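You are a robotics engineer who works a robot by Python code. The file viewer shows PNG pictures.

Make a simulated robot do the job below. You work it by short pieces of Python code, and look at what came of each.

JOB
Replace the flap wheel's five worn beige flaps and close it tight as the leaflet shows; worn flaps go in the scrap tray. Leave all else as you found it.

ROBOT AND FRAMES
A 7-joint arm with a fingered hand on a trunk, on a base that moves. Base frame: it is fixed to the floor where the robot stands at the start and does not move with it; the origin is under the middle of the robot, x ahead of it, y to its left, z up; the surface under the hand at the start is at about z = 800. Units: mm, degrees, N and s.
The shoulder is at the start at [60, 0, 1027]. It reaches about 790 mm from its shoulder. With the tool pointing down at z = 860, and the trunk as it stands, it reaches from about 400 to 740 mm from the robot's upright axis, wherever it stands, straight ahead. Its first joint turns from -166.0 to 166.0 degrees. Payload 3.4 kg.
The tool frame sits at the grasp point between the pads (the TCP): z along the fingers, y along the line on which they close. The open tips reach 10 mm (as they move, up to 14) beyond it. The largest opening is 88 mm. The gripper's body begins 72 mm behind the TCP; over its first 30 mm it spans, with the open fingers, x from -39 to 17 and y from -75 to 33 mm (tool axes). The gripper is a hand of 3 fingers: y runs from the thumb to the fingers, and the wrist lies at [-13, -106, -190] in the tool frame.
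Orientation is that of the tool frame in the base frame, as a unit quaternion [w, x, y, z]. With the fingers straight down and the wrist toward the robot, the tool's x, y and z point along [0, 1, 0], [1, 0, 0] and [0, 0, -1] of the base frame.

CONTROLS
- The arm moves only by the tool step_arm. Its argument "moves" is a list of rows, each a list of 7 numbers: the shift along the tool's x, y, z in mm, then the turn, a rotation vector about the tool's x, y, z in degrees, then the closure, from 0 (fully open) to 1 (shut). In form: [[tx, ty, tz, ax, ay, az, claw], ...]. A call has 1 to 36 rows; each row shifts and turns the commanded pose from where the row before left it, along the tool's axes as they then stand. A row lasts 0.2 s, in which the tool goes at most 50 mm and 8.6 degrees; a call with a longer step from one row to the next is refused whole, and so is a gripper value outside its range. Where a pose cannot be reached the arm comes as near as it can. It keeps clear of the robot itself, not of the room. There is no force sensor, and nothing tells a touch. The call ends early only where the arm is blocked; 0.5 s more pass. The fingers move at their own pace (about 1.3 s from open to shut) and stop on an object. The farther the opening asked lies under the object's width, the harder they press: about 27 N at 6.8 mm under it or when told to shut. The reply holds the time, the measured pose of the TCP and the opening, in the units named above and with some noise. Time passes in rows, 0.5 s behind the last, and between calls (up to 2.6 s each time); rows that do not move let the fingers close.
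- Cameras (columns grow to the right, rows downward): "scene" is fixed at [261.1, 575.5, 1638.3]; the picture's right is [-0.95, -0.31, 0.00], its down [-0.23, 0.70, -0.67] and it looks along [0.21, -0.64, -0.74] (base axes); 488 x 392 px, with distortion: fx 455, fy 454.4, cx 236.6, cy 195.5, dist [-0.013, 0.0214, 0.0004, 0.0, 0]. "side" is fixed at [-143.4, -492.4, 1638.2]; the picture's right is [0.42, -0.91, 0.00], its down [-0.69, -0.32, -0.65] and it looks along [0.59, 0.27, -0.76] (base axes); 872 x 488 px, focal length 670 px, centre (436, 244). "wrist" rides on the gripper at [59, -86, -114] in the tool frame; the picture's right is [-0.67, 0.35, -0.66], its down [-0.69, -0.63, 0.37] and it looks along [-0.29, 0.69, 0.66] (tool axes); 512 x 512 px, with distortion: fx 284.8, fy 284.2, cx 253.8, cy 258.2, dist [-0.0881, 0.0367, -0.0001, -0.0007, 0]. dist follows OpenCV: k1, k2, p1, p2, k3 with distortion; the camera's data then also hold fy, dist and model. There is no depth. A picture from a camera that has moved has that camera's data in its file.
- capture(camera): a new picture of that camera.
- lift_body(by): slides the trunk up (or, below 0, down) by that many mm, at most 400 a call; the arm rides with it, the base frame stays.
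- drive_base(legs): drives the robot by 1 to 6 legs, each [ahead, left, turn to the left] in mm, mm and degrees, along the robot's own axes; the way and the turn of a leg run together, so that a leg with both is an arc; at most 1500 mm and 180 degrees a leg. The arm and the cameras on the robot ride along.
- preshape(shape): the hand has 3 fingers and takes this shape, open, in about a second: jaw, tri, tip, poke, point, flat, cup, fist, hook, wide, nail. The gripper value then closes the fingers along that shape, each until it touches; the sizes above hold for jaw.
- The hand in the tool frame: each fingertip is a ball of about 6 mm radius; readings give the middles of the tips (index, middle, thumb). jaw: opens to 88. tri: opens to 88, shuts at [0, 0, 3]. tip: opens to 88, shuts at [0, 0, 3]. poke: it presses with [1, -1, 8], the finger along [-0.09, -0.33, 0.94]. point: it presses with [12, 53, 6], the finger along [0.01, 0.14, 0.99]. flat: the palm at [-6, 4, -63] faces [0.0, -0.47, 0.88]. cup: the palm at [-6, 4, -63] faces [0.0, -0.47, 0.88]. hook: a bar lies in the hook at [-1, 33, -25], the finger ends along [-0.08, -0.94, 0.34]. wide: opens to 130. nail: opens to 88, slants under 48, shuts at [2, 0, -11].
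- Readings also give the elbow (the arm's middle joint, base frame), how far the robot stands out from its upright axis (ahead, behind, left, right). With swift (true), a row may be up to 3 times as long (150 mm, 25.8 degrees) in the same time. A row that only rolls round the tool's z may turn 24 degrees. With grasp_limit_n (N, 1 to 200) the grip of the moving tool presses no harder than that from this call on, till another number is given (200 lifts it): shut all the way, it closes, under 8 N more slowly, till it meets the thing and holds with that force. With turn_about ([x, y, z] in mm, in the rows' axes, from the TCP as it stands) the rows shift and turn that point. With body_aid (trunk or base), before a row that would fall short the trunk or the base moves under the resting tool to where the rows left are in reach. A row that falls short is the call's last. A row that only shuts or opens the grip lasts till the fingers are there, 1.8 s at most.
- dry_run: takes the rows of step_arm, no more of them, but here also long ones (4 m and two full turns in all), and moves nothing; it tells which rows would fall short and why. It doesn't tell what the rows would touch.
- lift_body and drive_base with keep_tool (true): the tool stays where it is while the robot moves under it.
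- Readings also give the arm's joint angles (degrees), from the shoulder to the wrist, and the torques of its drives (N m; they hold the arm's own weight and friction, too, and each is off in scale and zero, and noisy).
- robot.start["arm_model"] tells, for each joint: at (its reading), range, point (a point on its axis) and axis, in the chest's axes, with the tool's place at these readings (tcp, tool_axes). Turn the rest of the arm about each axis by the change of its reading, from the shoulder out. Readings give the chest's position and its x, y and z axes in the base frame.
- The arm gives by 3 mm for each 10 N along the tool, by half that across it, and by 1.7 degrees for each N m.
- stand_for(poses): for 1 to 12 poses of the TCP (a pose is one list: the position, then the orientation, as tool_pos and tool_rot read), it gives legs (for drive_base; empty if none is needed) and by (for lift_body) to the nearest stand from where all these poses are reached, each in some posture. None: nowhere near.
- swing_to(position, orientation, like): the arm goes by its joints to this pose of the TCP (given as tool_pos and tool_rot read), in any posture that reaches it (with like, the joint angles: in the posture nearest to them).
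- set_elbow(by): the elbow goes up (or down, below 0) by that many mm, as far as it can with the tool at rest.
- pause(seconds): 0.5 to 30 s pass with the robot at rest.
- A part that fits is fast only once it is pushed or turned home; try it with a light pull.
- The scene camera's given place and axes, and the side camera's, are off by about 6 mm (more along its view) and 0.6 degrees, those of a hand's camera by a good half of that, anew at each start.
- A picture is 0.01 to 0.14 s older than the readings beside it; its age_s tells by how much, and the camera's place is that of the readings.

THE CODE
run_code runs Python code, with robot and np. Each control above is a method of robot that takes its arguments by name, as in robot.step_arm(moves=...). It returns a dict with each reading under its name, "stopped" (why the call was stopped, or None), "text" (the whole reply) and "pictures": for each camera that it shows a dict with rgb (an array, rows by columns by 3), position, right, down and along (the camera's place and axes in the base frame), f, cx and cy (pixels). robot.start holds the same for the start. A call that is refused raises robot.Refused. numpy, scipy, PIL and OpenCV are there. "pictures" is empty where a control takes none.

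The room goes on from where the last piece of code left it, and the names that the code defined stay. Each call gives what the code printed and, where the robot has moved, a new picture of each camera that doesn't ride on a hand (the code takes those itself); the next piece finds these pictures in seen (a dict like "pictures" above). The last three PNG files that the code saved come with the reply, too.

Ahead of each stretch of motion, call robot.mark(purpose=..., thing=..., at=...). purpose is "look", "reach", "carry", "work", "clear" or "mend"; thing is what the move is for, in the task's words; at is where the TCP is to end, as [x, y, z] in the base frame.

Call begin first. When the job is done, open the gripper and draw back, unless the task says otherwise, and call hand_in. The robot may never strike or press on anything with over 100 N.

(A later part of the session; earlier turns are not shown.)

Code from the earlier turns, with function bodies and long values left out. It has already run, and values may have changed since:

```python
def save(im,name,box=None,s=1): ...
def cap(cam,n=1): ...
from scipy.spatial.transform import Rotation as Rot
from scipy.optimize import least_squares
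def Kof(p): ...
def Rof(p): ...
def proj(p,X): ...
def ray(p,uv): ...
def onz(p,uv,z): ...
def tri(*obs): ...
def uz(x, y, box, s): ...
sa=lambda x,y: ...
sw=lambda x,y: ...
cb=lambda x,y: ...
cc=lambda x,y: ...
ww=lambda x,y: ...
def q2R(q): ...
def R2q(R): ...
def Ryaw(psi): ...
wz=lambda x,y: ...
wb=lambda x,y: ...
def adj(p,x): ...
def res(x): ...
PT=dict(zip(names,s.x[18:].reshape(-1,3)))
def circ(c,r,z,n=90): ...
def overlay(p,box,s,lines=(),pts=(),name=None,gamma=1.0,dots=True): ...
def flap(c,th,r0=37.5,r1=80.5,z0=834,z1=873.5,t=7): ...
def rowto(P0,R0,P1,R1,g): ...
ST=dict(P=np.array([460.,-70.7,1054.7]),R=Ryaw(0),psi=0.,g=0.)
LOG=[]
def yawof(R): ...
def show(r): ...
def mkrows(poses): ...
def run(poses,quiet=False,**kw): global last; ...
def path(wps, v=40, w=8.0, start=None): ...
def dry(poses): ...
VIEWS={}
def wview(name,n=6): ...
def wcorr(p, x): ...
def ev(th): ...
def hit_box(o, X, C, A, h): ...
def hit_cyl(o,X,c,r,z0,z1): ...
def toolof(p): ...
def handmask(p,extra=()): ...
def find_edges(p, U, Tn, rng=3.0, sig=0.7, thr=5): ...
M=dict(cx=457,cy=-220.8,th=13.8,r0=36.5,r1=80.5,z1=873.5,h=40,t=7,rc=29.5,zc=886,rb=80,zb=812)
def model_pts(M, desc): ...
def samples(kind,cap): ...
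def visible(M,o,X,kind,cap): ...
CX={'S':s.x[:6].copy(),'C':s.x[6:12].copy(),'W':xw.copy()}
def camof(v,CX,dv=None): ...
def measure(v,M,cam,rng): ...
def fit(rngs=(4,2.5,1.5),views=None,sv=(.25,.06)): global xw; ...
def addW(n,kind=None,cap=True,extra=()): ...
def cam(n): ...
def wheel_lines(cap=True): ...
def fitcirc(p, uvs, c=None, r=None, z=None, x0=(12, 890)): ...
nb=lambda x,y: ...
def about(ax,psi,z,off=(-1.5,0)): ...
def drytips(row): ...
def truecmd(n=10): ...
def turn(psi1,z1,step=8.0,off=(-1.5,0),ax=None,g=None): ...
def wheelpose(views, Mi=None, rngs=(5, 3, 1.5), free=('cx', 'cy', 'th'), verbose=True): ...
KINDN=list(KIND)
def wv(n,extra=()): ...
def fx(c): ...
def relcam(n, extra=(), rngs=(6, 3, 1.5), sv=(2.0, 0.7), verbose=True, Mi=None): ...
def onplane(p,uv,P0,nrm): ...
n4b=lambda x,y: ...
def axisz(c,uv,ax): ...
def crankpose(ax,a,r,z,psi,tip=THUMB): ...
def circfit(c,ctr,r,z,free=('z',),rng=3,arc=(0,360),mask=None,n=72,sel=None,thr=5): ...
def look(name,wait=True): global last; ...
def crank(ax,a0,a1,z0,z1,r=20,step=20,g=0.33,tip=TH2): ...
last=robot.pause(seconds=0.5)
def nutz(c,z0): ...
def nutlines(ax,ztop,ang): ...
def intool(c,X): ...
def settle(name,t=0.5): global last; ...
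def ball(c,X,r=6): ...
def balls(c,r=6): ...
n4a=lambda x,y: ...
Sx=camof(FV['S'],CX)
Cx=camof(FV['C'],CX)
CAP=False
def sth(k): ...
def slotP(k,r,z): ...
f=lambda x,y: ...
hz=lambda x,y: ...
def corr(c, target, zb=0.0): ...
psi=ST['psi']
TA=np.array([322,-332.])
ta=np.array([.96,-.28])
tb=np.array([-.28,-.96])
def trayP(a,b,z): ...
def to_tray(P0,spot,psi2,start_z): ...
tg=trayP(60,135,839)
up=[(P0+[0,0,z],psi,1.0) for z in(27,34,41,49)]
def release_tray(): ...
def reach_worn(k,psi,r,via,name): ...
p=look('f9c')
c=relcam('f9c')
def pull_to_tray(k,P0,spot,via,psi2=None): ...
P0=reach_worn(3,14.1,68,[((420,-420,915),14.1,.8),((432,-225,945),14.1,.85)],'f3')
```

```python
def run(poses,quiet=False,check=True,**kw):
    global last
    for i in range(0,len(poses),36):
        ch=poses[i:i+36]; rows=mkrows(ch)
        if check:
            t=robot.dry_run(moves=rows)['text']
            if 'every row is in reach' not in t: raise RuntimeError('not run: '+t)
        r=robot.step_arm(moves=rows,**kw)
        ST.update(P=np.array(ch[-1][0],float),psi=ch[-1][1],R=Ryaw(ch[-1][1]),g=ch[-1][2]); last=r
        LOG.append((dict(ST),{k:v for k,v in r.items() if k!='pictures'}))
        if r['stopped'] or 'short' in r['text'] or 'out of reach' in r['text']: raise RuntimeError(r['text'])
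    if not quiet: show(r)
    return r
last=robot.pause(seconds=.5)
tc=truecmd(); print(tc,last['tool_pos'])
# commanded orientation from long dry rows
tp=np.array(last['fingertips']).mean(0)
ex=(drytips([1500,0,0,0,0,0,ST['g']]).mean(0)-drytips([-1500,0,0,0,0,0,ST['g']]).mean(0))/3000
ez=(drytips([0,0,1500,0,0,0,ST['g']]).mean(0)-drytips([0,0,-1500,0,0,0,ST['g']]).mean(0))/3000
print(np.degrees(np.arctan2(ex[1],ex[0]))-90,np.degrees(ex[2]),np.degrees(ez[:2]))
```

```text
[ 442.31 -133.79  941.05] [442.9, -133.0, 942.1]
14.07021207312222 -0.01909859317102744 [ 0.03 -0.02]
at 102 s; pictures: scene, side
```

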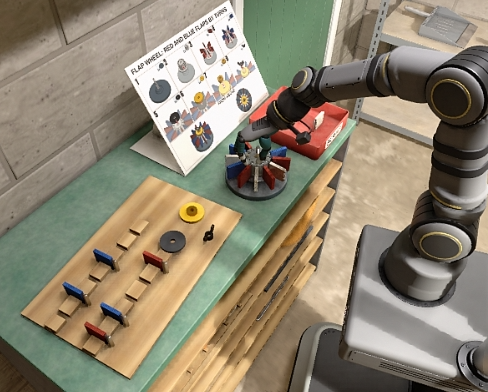

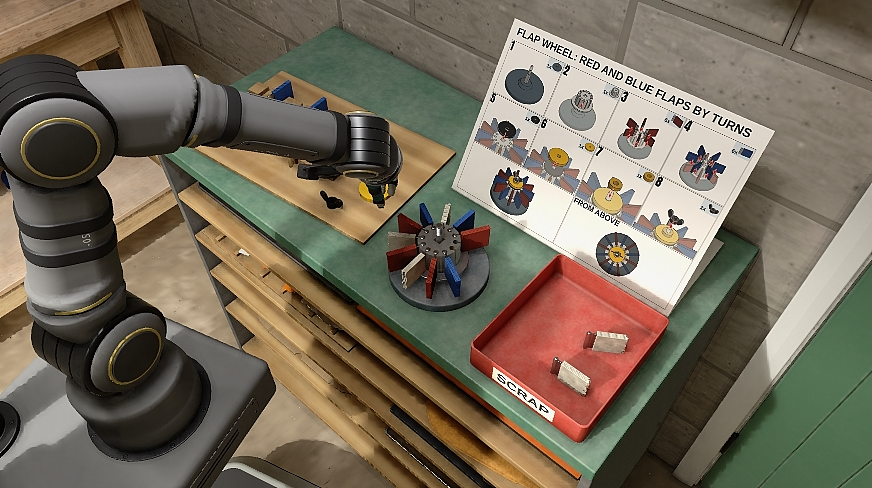

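```python
ST['P']=tc.copy()
def reach_worn(k,psi,r,via,name,rel=True):
    if rel: run(release_tray(),quiet=True)
    tg=slotP(k,r,890); robot.mark(purpose='reach',thing='worn flap',at=list(slotP(k,r,868)))
    run(path(via+[(tg+[0,0,22],psi,.85,28),(tg,psi,.85,16)],v=42))
    p=look(name+'a'); c=relcam(name+'a'); tg=corr(c,slotP(k,r,868))
    overlay(c,(60,180,400,512),3,balls(c)+wheel_lines(False),name='a.png',gamma=.7)
    assert np.linalg.norm(tg[:2]-ST['P'][:2])<5
    run([(np.r_[tg[:2],z],psi,.85) for z in(882,874,tg[2]+2,tg[2])])
    p=look(name+'b'); c=relcam(name+'b'); d=intool(c,slotP(k,r,872.5)); print('flap in tool',d)
    overlay(c,(120,180,360,440),4,balls(c)+wheel_lines(False),name='a.png',gamma=.7)
    assert abs(d[1])<3.5 and d[2]<-2.5
    P0=ST['P']+ST['R']@np.array([0,.8*d[1]+.3,0])
    run([(P0,psi,.9),(P0,psi,1.),(P0,psi,1.)],grasp_limit_n=7)
    p=look(name+'c'); c=relcam(name+'c'); overlay(c,(120,180,360,440),4,balls(c),name='b.png',gamma=.7)
    return P0
P0=reach_worn(3,14.1,67,[],'f3',rel=False)
```

```text
t 103.5 pos [ 438.  -154.2  890. ] err [0.72 0.38 0.  ] rot err [-0.07 -0.09 -0.04] psi 14.1 w 13.8 stopped None
  tips [[5.3, 12.8, 3.7], [-8.5, 13.1, 2.7], [-0.4, -13.7, 1.7]] q [12.0, 14.5, -24.2, 121.3, 64.4, 36.7, -99.3] tau [0.17, -10.07, -0.49, -3.27, 0.34, 0.03, 0.01]
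f3a hand true [ 438.15 -153.42  890.39] yaw 14.05 true-read [-0.57  0.11  1.01 -0.17 -0.03 -0.06] n 94 med 0.32
t 104.5 pos [ 435.5 -154.3  868.5] err [-0.92  1.44  0.89] rot err [-0.07 -0.09 -0.13] psi 14.1 w 13.7 stopped None
  tips [[5.3, 12.8, 3.7], [-9.0, 11.8, 3.2], [-0.4, -13.7, 1.7]] q [13.7, 17.4, -22.7, 122.2, 70.1, 35.6, -105.6] tau [0.34, -9.1, -0.48, -3.16, 0.38, 0.03, 0.01]
f3b hand true [ 436.27 -154.43  869.69] yaw 14.0 true-read [-0.88 -0.19  0.16 -0.31 -0.08 -0.16] n 71 med 0.32
flap in tool [-0.41  0.95 -2.8 ]
t 105.4 pos [ 436.6 -155.5  868.6] err [-0.85 -0.02  0.99] rot err [-0.07 -0.09 -0.13] psi 14.1 w 11.7 stopped None
  tips [[4.1, 8.6, 1.9], [-9.0, 9.9, 2.6], [1.1, -9.1, 1.1]] q [13.8, 17.8, -22.7, 121.9, 70.1, 35.7, -105.5] tau [-0.02, -10.15, -0.68, -3.38, 0.32, 0.11, 0.06]
f3c hand true [ 437.74 -155.03  868.69] yaw 14.07 true-read [-1.05 -0.38 -0.67  0.06  0.51  0.  ] n 75 med 0.39
at 105 s; pictures: scene, side, a.png, b.png
```

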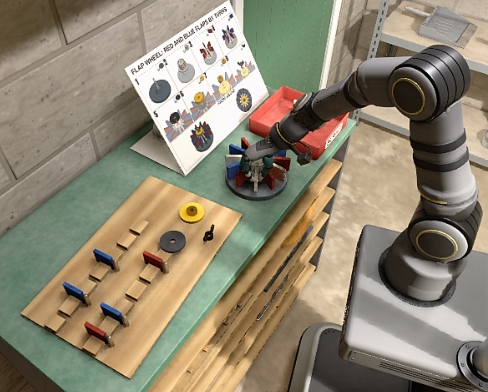

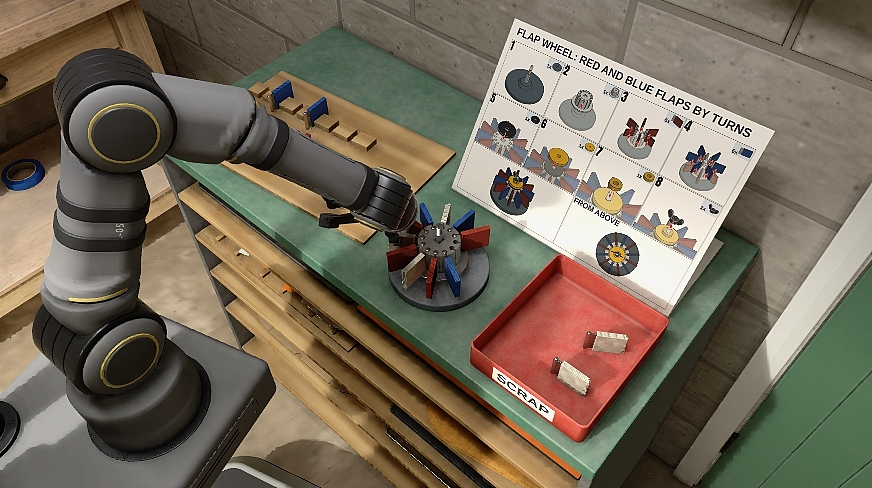

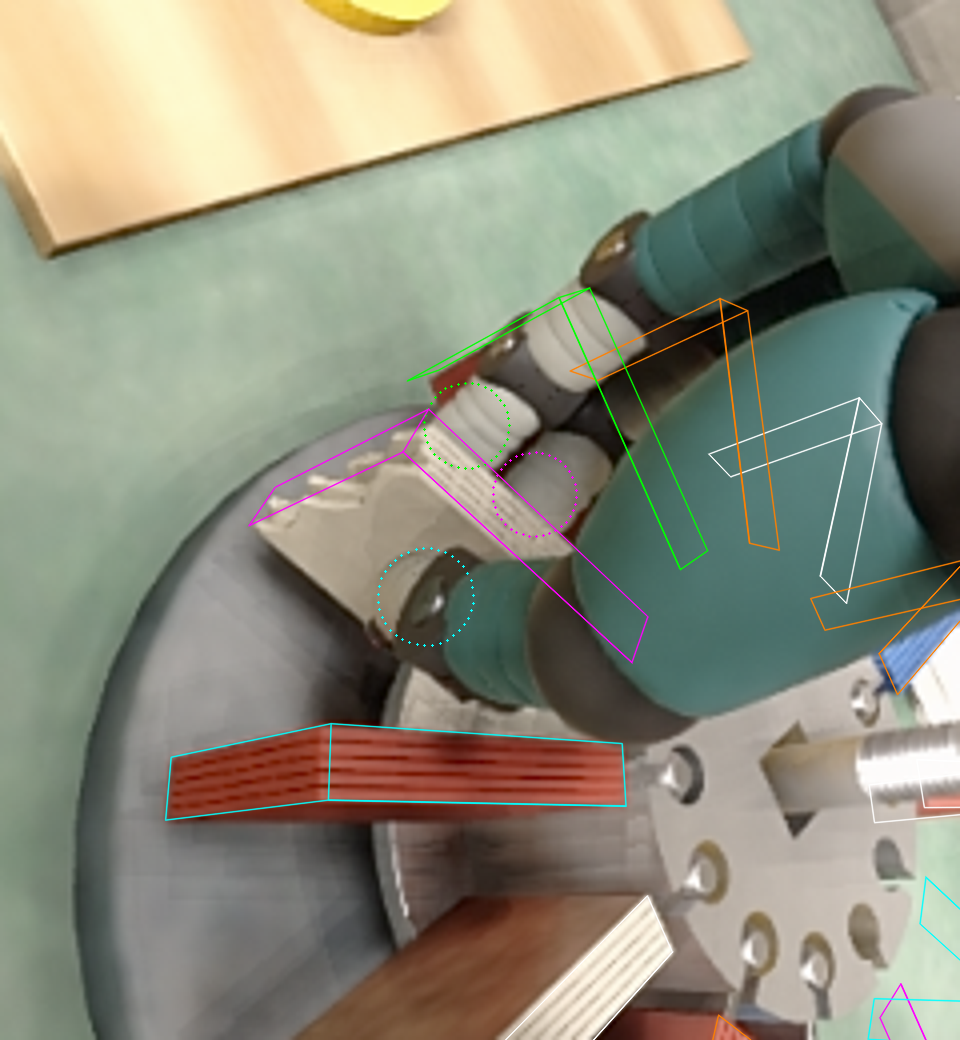

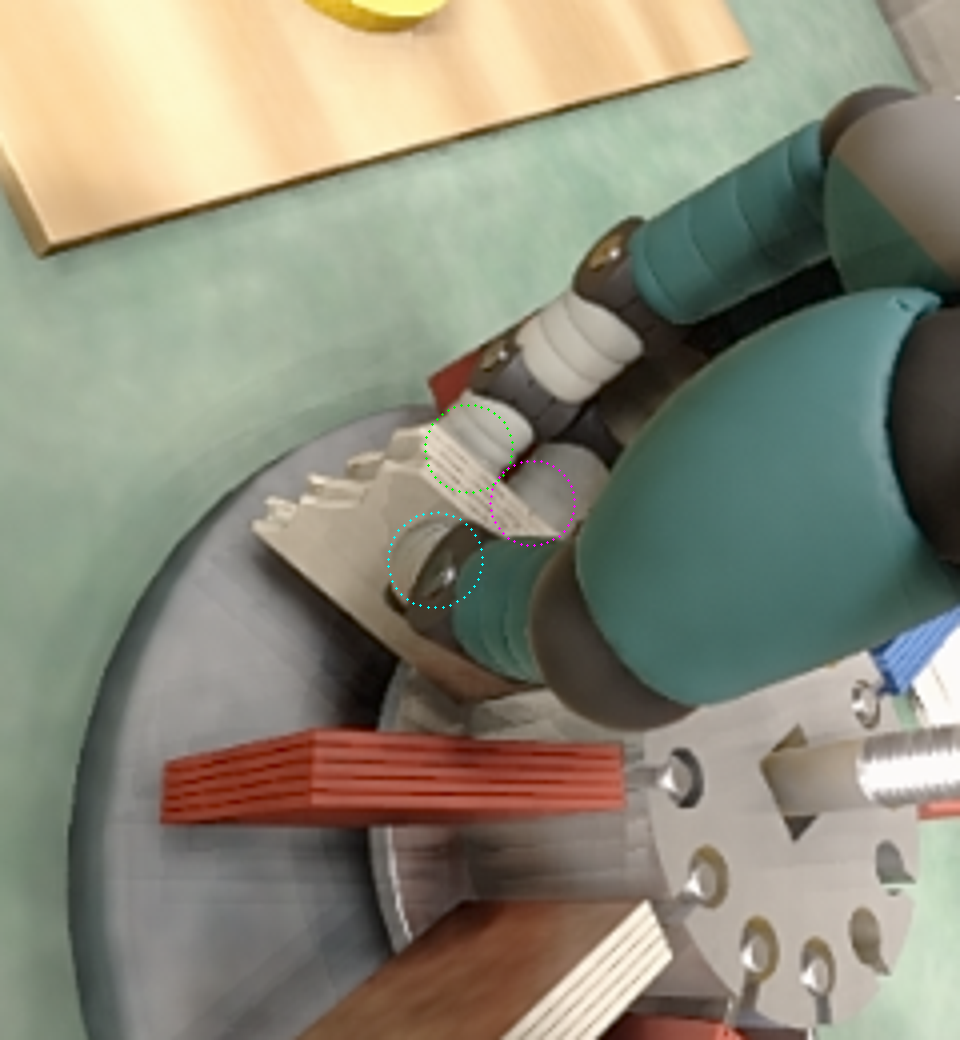

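```python
def tcoord(uv,z): d=onz(Sx,uv,z)[:2]-TA; return round(d@ta),round(d@tb)
print([tcoord(u,843) for u in[(556,359),(589,375),(588,334),(628,337)]])
def pull_to_tray(k,P0,spot,via,psi2=None):
    psi=ST['psi']; psi2=psi if psi2 is None else psi2
    tg=trayP(spot[0],spot[1],839.5); robot.mark(purpose='carry',thing='worn flap',at=list(tg))
    up=[(P0+[0,0,z],psi,1.0) for z in(0,2,6,11,17,24,31,39,48)]
    run(up+path(via+[(tg+[3,10,60],psi2,1,38),(tg+[0,0,14],psi2,1,25),(tg,psi2,1,10)],start=up[-1]))
    KINDN[k]='-'; p=look('t%d'%k); save(p['rgb'],'c.png',s=1.5)
pull_to_tray(3,P0,(45,30),[(P0+[-12,4,72],14.1,1,18),((385,-215,945),5,1,30)],-16)
```

```text
[(57, 98), (66, 145), (119, 109), (152, 154)]
t 109.9 pos [ 355.3 -371.2  839.8] err [-1.5  2.2  0.3] rot err [ 0.07 -0.09  0.06] psi -16.0 w 7.5 stopped None
  tips [[5.1, 7.8, 3.6], [-9.3, 9.4, 3.1], [0.6, -8.9, 2.4]] q [35.0, 35.7, -32.0, 105.2, 79.2, 42.3, -104.3] tau [-0.28, -12.98, -2.06, -3.69, 0.3, 0.08, 0.11]
at 110 s; pictures: scene, side, c.png
```

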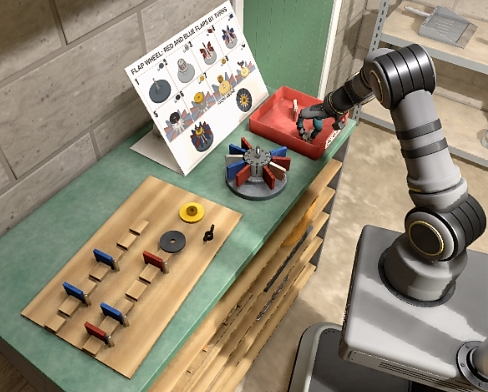

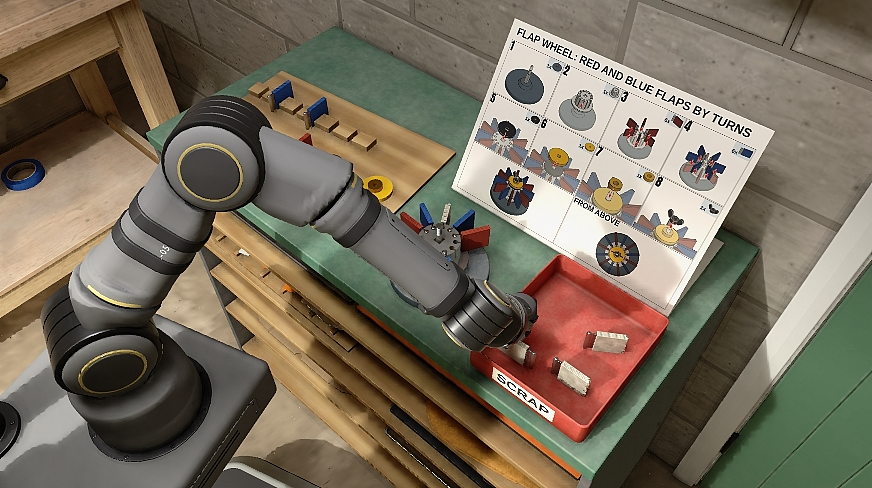

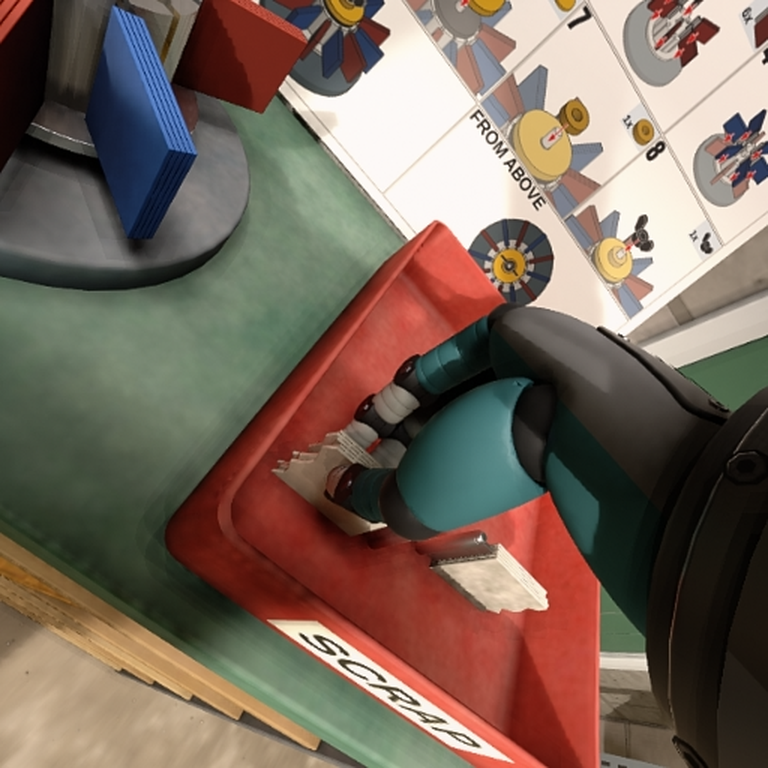

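```python
P0=reach_worn(5,-105.9,64,[((362,-345,900),-35,.8),((385,-230,925),-90,.85)],'f5')
```

```text
t 115.9 pos [ 391.1 -203.   891.9] err [-0.99 -0.94  1.9 ] rot err [0.13 0.1  0.03] psi -105.9 w 11.1 stopped None
  tips [[5.1, 12.2, 3.5], [-8.6, 13.0, 4.1], [-0.1, -13.8, 2.9]] q [-49.9, 70.1, -89.9, 115.4, 43.0, 55.8, 52.8] tau [0.05, -9.78, -7.12, -1.06, -0.23, -0.4, 0.04]
f5a hand true [ 393.97 -203.96  891.4 ] yaw -105.84 true-read [ 1.83 -1.32 -0.56 -0.1   0.07  0.04] n 143 med 0.33
t 117.0 pos [ 390.  -200.1  866.7] err [-0.21  0.06  0.1 ] rot err [0.13 0.1  0.03] psi -105.9 w 11.1 stopped None
  tips [[5.1, 12.2, 3.5], [-8.6, 13.0, 4.1], [-0.1, -13.8, 2.9]] q [-49.8, 71.3, -86.4, 116.7, 44.9, 53.1, 53.9] tau [-0.08, -8.86, -6.8, -0.87, -0.17, -0.37, 0.1]
f5b hand true [ 391.56 -201.81  867.32] yaw -105.86 true-read [ 0.58 -0.26 -0.54 -0.14  0.11 -0.02] n 133 med 0.4
flap in tool [ 0.57  0.11 -5.18]
t 118.3 pos [ 390.1 -200.3  866.3] err [-0.    0.23 -0.3 ] rot err [0.13 0.1  0.03] psi -105.9 w 6.3 stopped None
  tips [[5.2, 8.0, 2.7], [-9.8, 8.5, 3.0], [-0.6, -8.5, 2.1]] q [-49.8, 71.3, -86.4, 116.7, 44.9, 53.0, 53.8] tau [0.08, -9.25, -6.99, -1.16, -0.26, -0.33, 0.09]
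f5c hand true [ 391.78 -202.13  866.77] yaw -105.84 true-read [ 0.76 -0.34 -0.69 -0.11  0.1  -0.01] n 132 med 0.4
at 118 s; pictures: scene, side, a.png, b.png
```

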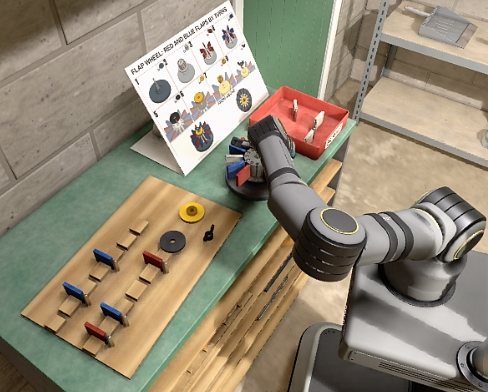

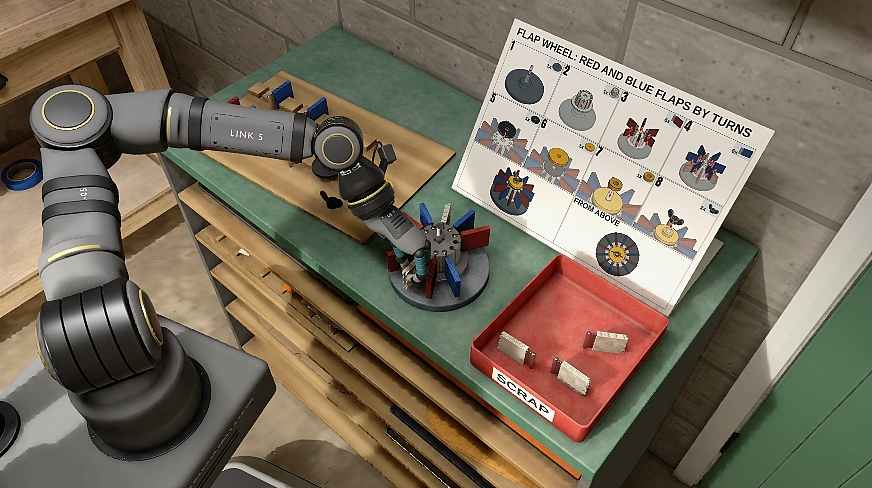

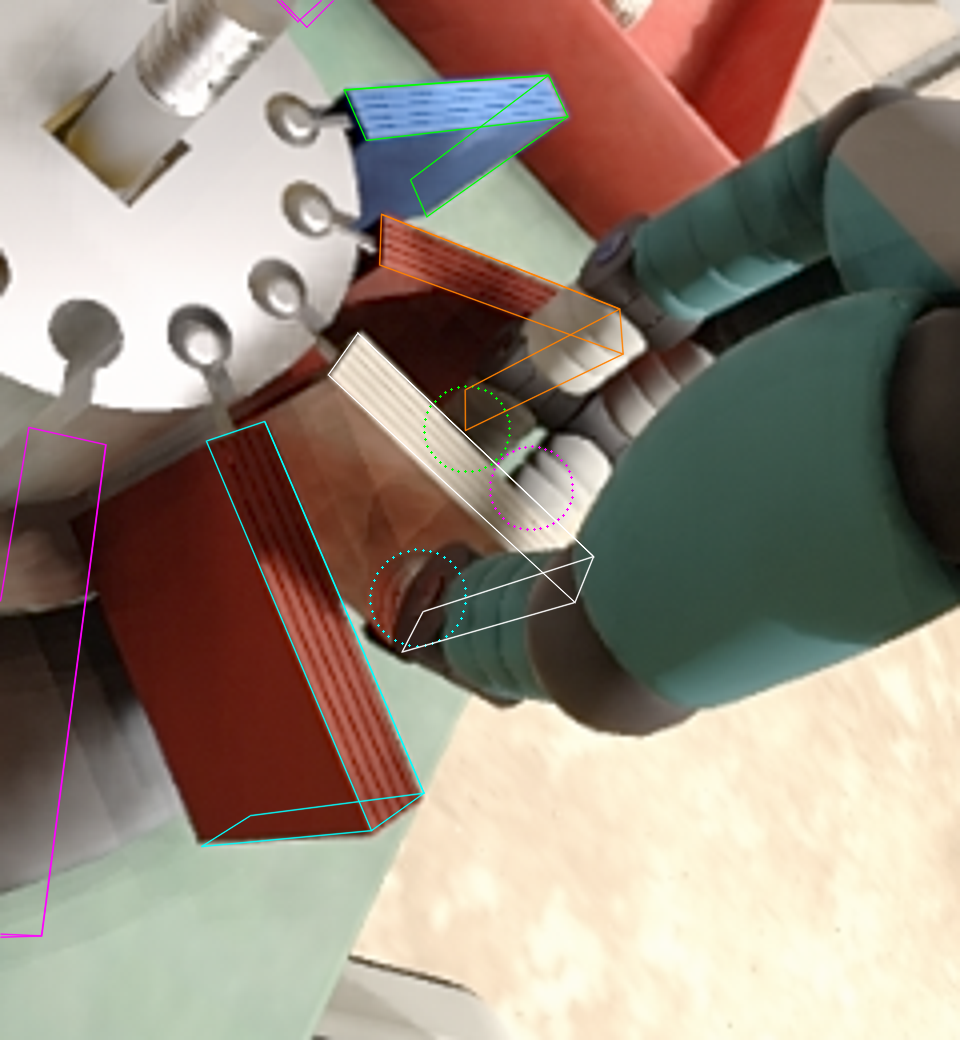

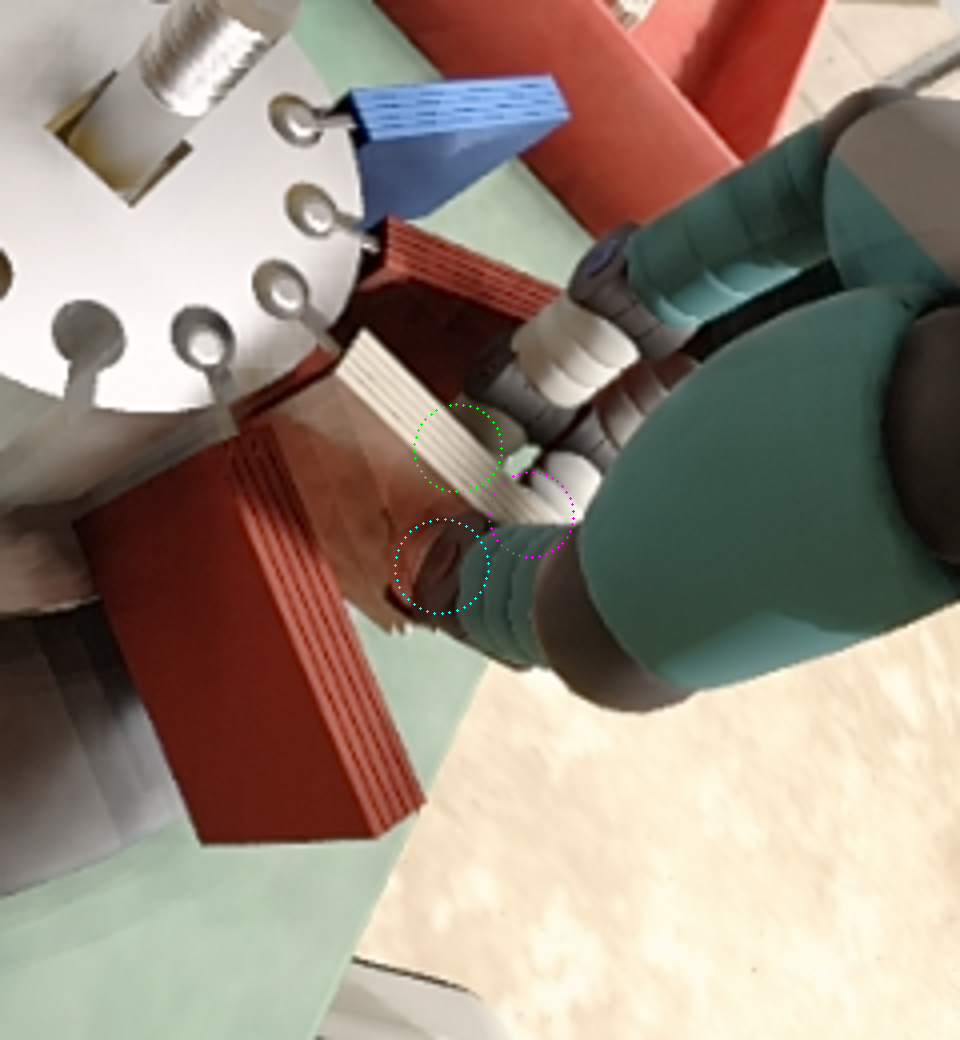

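```python
pull_to_tray(5,P0,(92,62),[(P0+[-6,-12,62],-105.9,1,14),((385,-310,925),-103,1,36)],-100)
assert last['grip_width']>3
P0=reach_worn(0,-75.9,67,[((415,-395,905),-95,.8),((505,-265,925),-80,.85)],'f0')
```

```text
t 122.6 pos [ 392.5 -417.8  839.9] err [-0.46 -0.52  0.4 ] rot err [-0.25 -0.21 -0.21] psi -100.0 w 6.4 stopped None
  tips [[5.2, 8.0, 2.7], [-10.1, 7.9, 2.1], [0.1, -9.4, 2.7]] q [-2.6, 69.4, -71.2, 88.1, 47.8, 39.6, 33.1] tau [0.27, -12.76, -6.86, -1.94, -0.09, -0.42, 0.13]
t 127.2 pos [ 516.7 -203.3  889.7] err [-1.92 -0.12 -0.3 ] rot err [ 0.11  0.01 -0.21] psi -75.9 w 12.3 stopped None
  tips [[5.3, 12.4, 4.4], [-9.2, 11.9, 2.5], [0.0, -13.3, 3.4]] q [-38.0, 63.7, -78.2, 96.0, 43.9, 44.2, 34.5] tau [-0.25, -11.53, -6.85, -1.71, -0.09, -0.47, 0.05]
f0a hand true [ 519.47 -203.04  889.47] yaw -76.1 true-read [ 1.87 -0.99  0.74 -0.11  0.45 -0.05] n 121 med 0.29
t 128.4 pos [ 518.2 -204.   870.1] err [ 0.43 -0.68  1.57] rot err [ 0.1   0.13 -0.09] psi -75.9 w 12.6 stopped None
  tips [[5.3, 12.4, 4.4], [-9.2, 11.9, 2.5], [0.0, -13.3, 3.4]] q [-37.1, 65.2, -75.8, 96.3, 45.0, 41.8, 34.9] tau [0.69, -11.32, -6.95, -1.75, -0.17, -0.36, 0.1]
f0b hand true [ 518.32 -198.13  867.75] yaw -73.94 true-read [ 1.55  2.96  0.05 -0.58  0.66  2.13] n 92 med 0.59
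flap in tool [-1.18  4.96 -4.71]
Traceback (most recent call last):
  File "code49", line 4, in <module>
    P0=reach_worn(0,-75.9,67,[((415,-395,905),-95,.8),((505,-265,925),-80,.85)],'f0')
  File "code46", line 13, in reach_worn
    assert abs(d[1])<3.5 and d[2]<-2.5
           ^^^^^^^^^^^^^^^^^^^^^^^^^^^
AssertionError
at 128 s; pictures: scene, side, c.png, a.png
```

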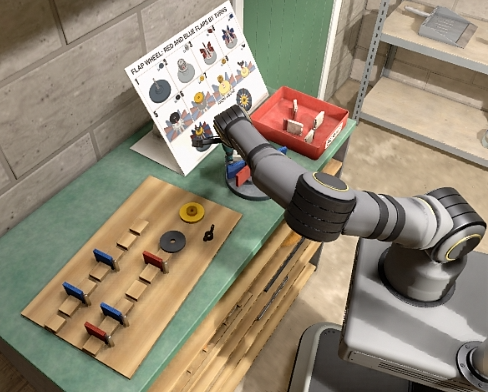

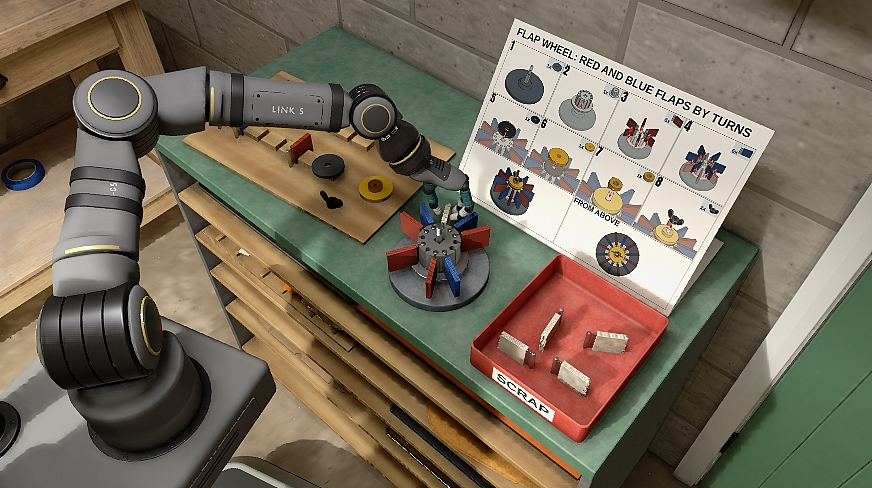

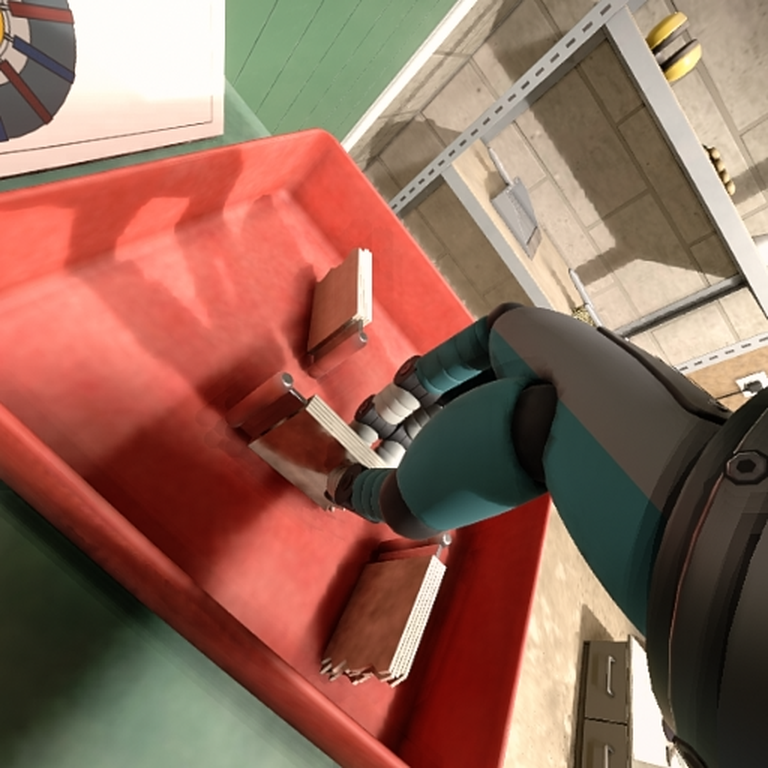

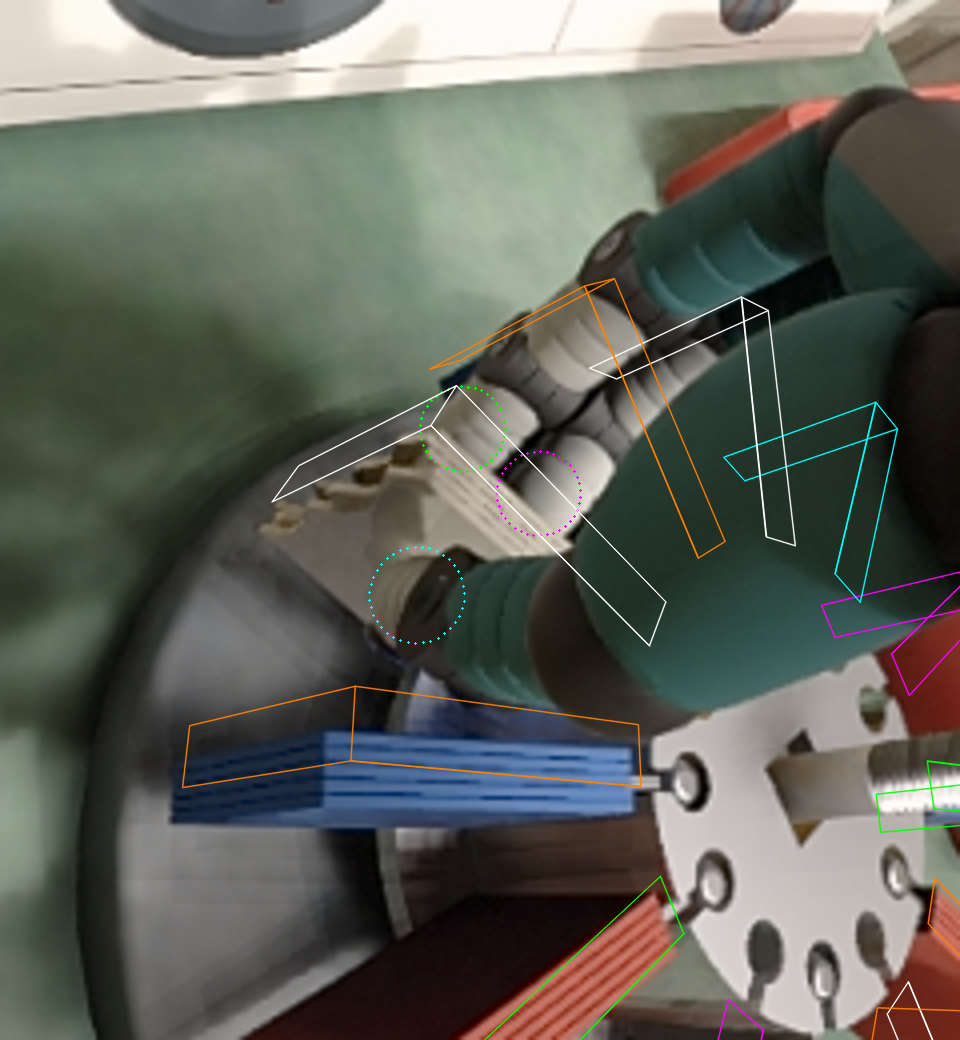

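```python
def relcam(n,extra=(),rngs=(5,2.5,1.5),sv=(2.,.4),verbose=True,Mi=None,x0=None):
    m=Mi or M; p=VIEWS[n]; c0=wcorr(p,CX['W']); T,R=toolof(p); v=dict(p=p,kind=KINDN,cap=CAP,mask=handmask(p,extra))
    def cm(x):
        dR=Rot.from_rotvec(np.radians(x[3:])).as_matrix(); return adj(c0,np.r_[x[:3]+(dR-np.eye(3))@(c0['position']-T),x[3:]])
    best=None
    starts=[np.zeros(6)]+[np.r_[1.5*ev(a),0,0,0] for a in(0,90,180,270)]+([x0] if x0 is not None else [])
    for x in starts:
        for rng in rngs:
            measure(v,m,cm(x),rng); D,E,N=v['m']; X=model_pts(m,D)
            def res(x):
                e=((proj(cm(x),X)-E)*N).sum(1); return np.r_[np.sign(e)*np.sqrt(np.log1p((e/(.27*rng))**2))*.6,x[:3]/sv[0],x[3:]/sv[1]]
            so=least_squares(res,x); x=so.x
        sc=(np.abs(so.fun[:-6])<.4).sum()-.5*(so.fun[-6:]**2).sum()
        if best is None or sc>best[0]: best=(sc,x,len(D),np.median(np.abs(so.fun[:-6])))
    x=best[1]; c=cm(x); c['T']=T+x[:3]; c['R']=Rot.from_rotvec(np.radians(x[3:])).as_matrix()@R; c['x']=x; p['rel']=c
    if verbose: print(n,'hand true',c['T'],'yaw',round(yawof(c['R']),2),'true-read',x,'n',best[2],'med',best[3].round(2))
    return c
c=relcam('f0b'); d=intool(c,slotP(0,67,872.5)); print(d)
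overlay(c,(120,180,360,440),4,balls(c)+wheel_lines(False),name='a.png',gamma=.7)
assert abs(d[1])<3
psi=ST['psi']; P0=ST['P']+ST['R']@np.array([0,.8*d[1]+.3,1.0])
run([(P0,psi,.9),(P0,psi,1.),(P0,psi,1.)],grasp_limit_n=7)
p=look('f0c'); save(p['rgb'],'b.png',(120,180,360,440),4)
```

```text
f0b hand true [ 519.52 -202.45  868.67] yaw -75.68 true-read [ 2.75 -1.36  0.96 -0.11  0.29  0.39] n 98 med 0.37
[-1.07  0.48 -3.83]
t 129.8 pos [ 517.1 -203.9  867.4] err [-0.83  0.08 -0.13] rot err [ 0.11  0.01 -0.21] psi -75.9 w 7.8 stopped None
  tips [[5.5, 8.2, 2.2], [-9.3, 8.7, 3.3], [0.1, -7.6, 2.4]] q [-36.8, 65.3, -75.6, 96.1, 45.1, 41.7, 34.9] tau [0.19, -11.98, -7.02, -1.55, -0.17, -0.35, 0.04]
at 130 s; pictures: scene, side, a.png, b.png
```

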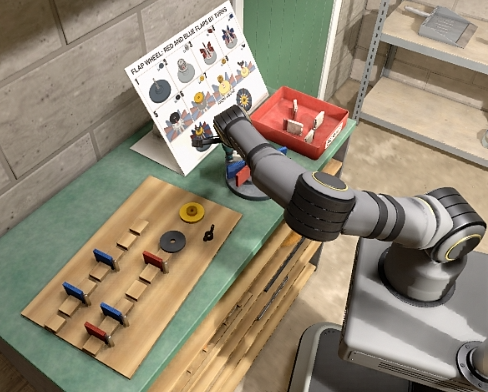

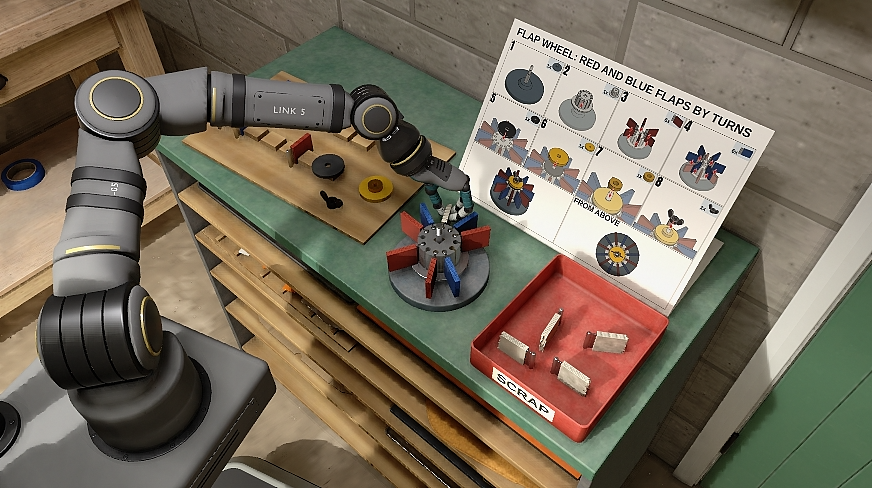

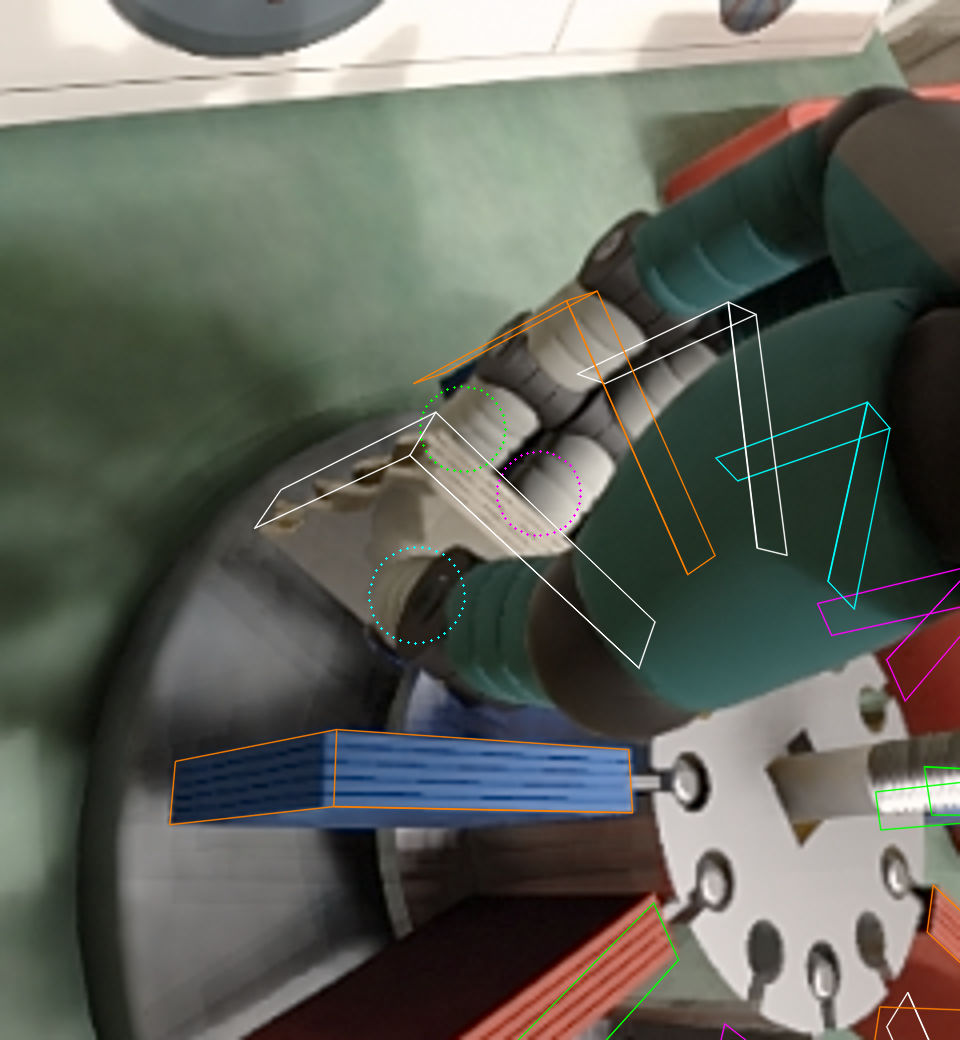

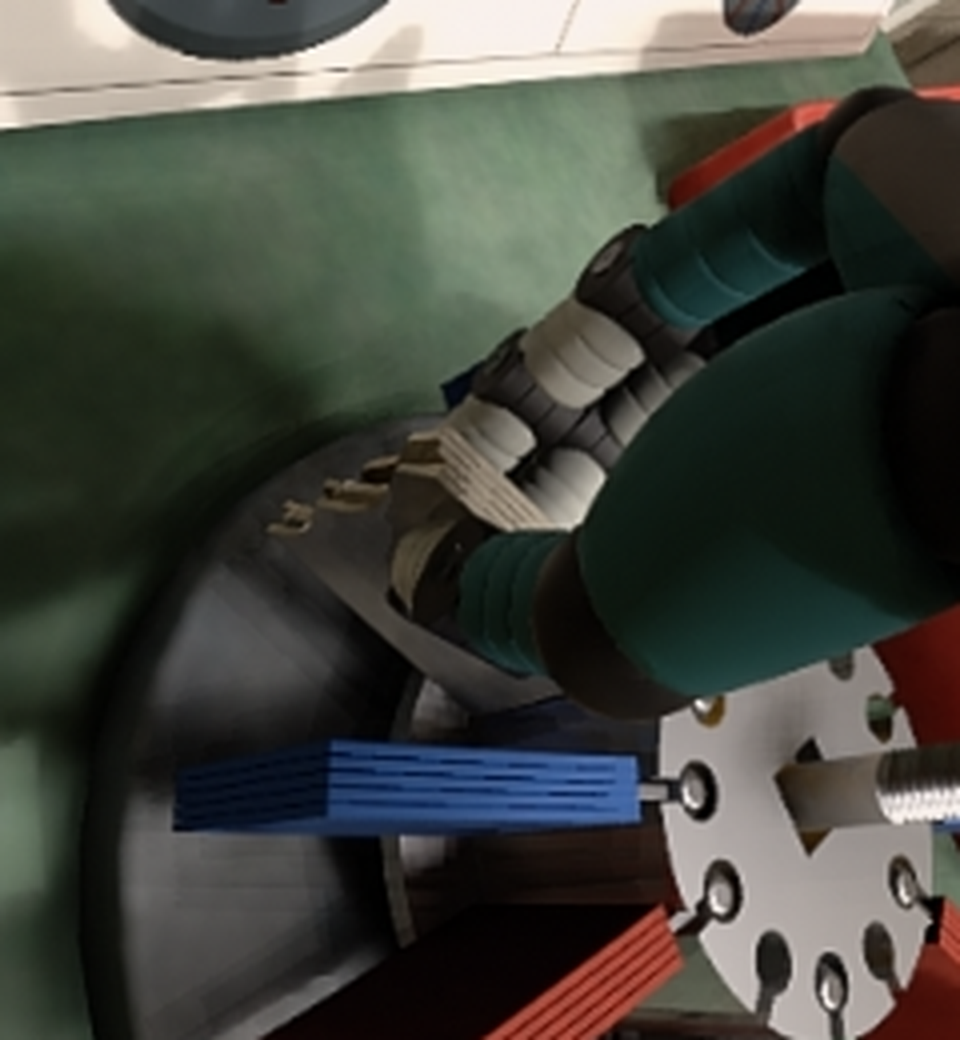

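```python
print([tcoord(u,843) for u in[(542,338),(560,311)]])
pull_to_tray(0,P0,(167,36),[(P0+[8,-8,62],-75.9,1,14),((515,-310,925),-62,1,34)],-32)
```

```text
[(72, 65), (126, 58)]
t 134.3 pos [ 472.2 -414.3  838.4] err [-0.04 -0.98 -1.1 ] rot err [ 0.04  0.16 -0.26] psi -32.0 w 6.5 stopped None
  tips [[5.5, 8.2, 2.2], [-10.1, 9.0, 2.8], [0.1, -7.6, 2.4]] q [27.8, 51.3, -32.3, 79.0, 68.2, 32.2, -62.4] tau [0.24, -16.4, -2.82, -3.62, 0.36, -0.29, 0.02]
at 134 s; pictures: scene, side, c.png
```

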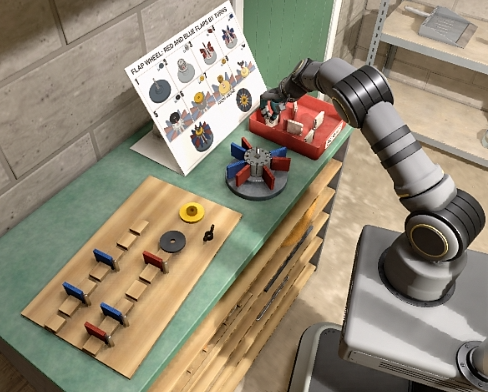

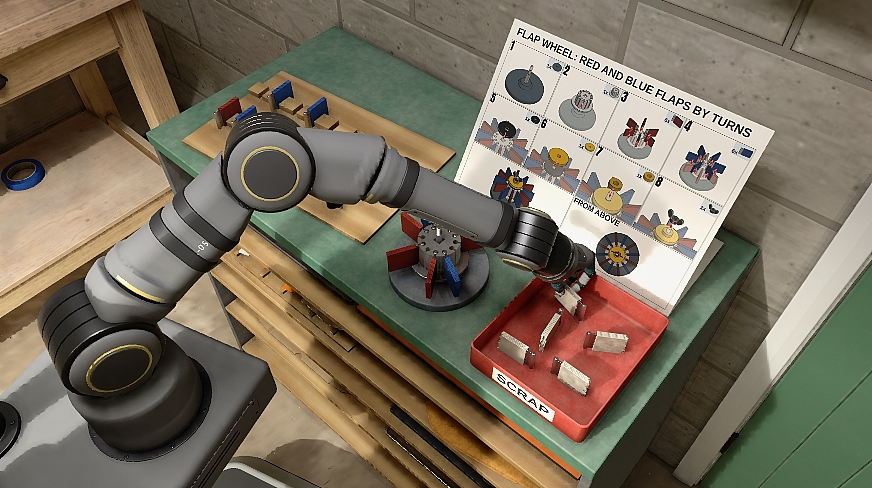

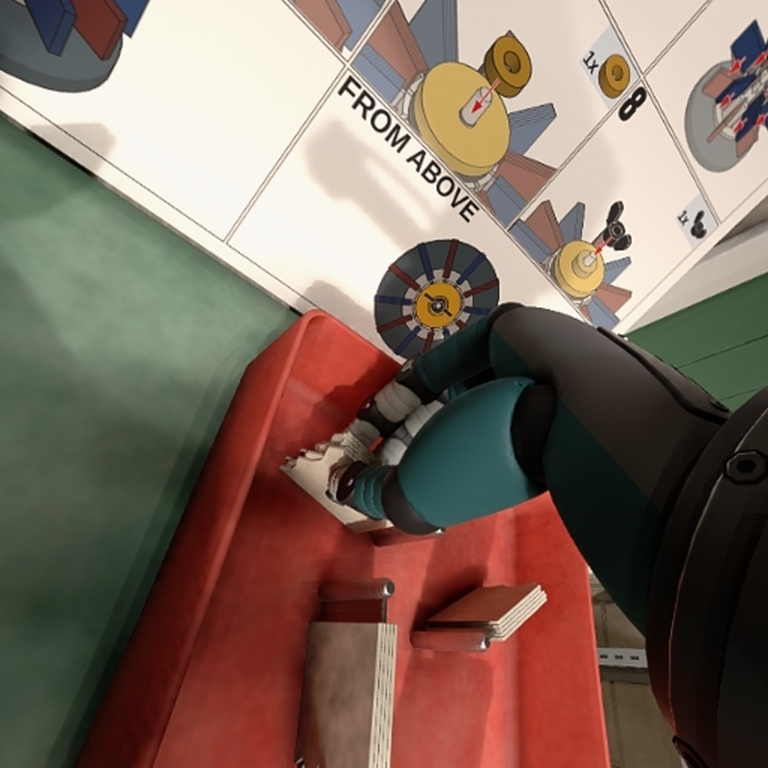

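```python
print('table edge',[onz(Sx,u,800.5).round() for u in[(147,134),(300,253),(400,331),(583,473)]],[onz(Cx,u,800.5).round() for u in[(140,392),(250,250),(355,121)]])
RODS={1:PT['r1'],2:PT['r2'],3:PT['r3'],4:PT['r4'],5:PT['r5']}
poses=[list(np.r_[RODS[i][:2]+37.3*ev(-10.3)[:2],841])+R2q(Ryaw(79.7)) for i in RODS]
poses+=[list(slotP(k,62,890))+R2q(Ryaw(sth(k)+90)) for k in(0,3,5,8,9)]
poses=[[float(v) for v in q] for q in poses]
for i,q in enumerate(poses): print(np.round(q[:3]),robot.stand_for(poses=[q])['text'].replace('\n',' | '))
print(robot.stand_for(poses=poses)['text'])
print(last['text'])
```

```text
table edge [array([518., 421., 800.]), array([390.,  -2., 800.]), array([ 325., -216.,  800.]), array([ 232., -523.,  800.])] [array([500., 361., 800.]), array([402.,   5., 800.]), array([ 242., -530.,  800.])]
[589. 112. 841.] legs: [[75.0, 75.0, 0.0]] | by: 0.0
[691. 140. 841.] legs: [[150.0, 150.0, 0.0], [0.0, 0.0, -15.0]] | by: 0.0
[707. 231. 841.] legs: [[150.0, 150.0, 0.0], [0.0, 0.0, -15.0]] | by: 0.0
[616. 248. 841.] legs: [[75.0, 75.0, 0.0]] | by: 0.0
[624. 293. 841.] legs: [[150.0, 150.0, 0.0], [0.0, 0.0, -15.0]] | by: 0.0
[ 514. -204.  890.] legs: [[75.0, -150.0, 0.0], [0.0, 0.0, -15.0]] | by: 0.0
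[ 439. -159.  890.] legs: [[75.0, 75.0, 0.0]] | by: 0.0
[ 394. -203.  890.] legs: [] | by: 0.0
[ 437. -279.  890.] legs: [] | by: 0.0
[ 469. -280.  890.] legs: [] | by: 0.0
legs: None
by: None
time: 134.3
tool_pos: [472.2, -414.3, 838.4]
tool_rot: [-0.001, 0.876, 0.483, -0.001]
grip_width: 6.5
shape: jaw
fingertips: [[5.5, 8.2, 2.2], [-10.1, 9.0, 2.8], [0.1, -7.6, 2.4]]
joint angles: [27.8, 51.3, -32.3, 79.0, 68.2, 32.2, -62.4]
joint torques: [0.24, -16.4, -2.82, -3.62, 0.36, -0.29, 0.02]
elbow: [246.0, -122.4, 1164.8]
joints allow a turn about the tool's z of: [90.0, -50.0]
trunk travel left (down, up): [-500.0, 90.0]
robot x, y, heading: [-2.7, -1.6, 0.0]
stands out: [508.0, 245.0, 240.0, 452.0]
chest position: [0.6, -0.0, 1026.4]
chest axes: [[1.0, -0.0001, 0.0002], [0.0001, 1.0, 0.0002], [-0.0002, -0.0002, 1.0]]
at 134 s; pictures: scene, side
```

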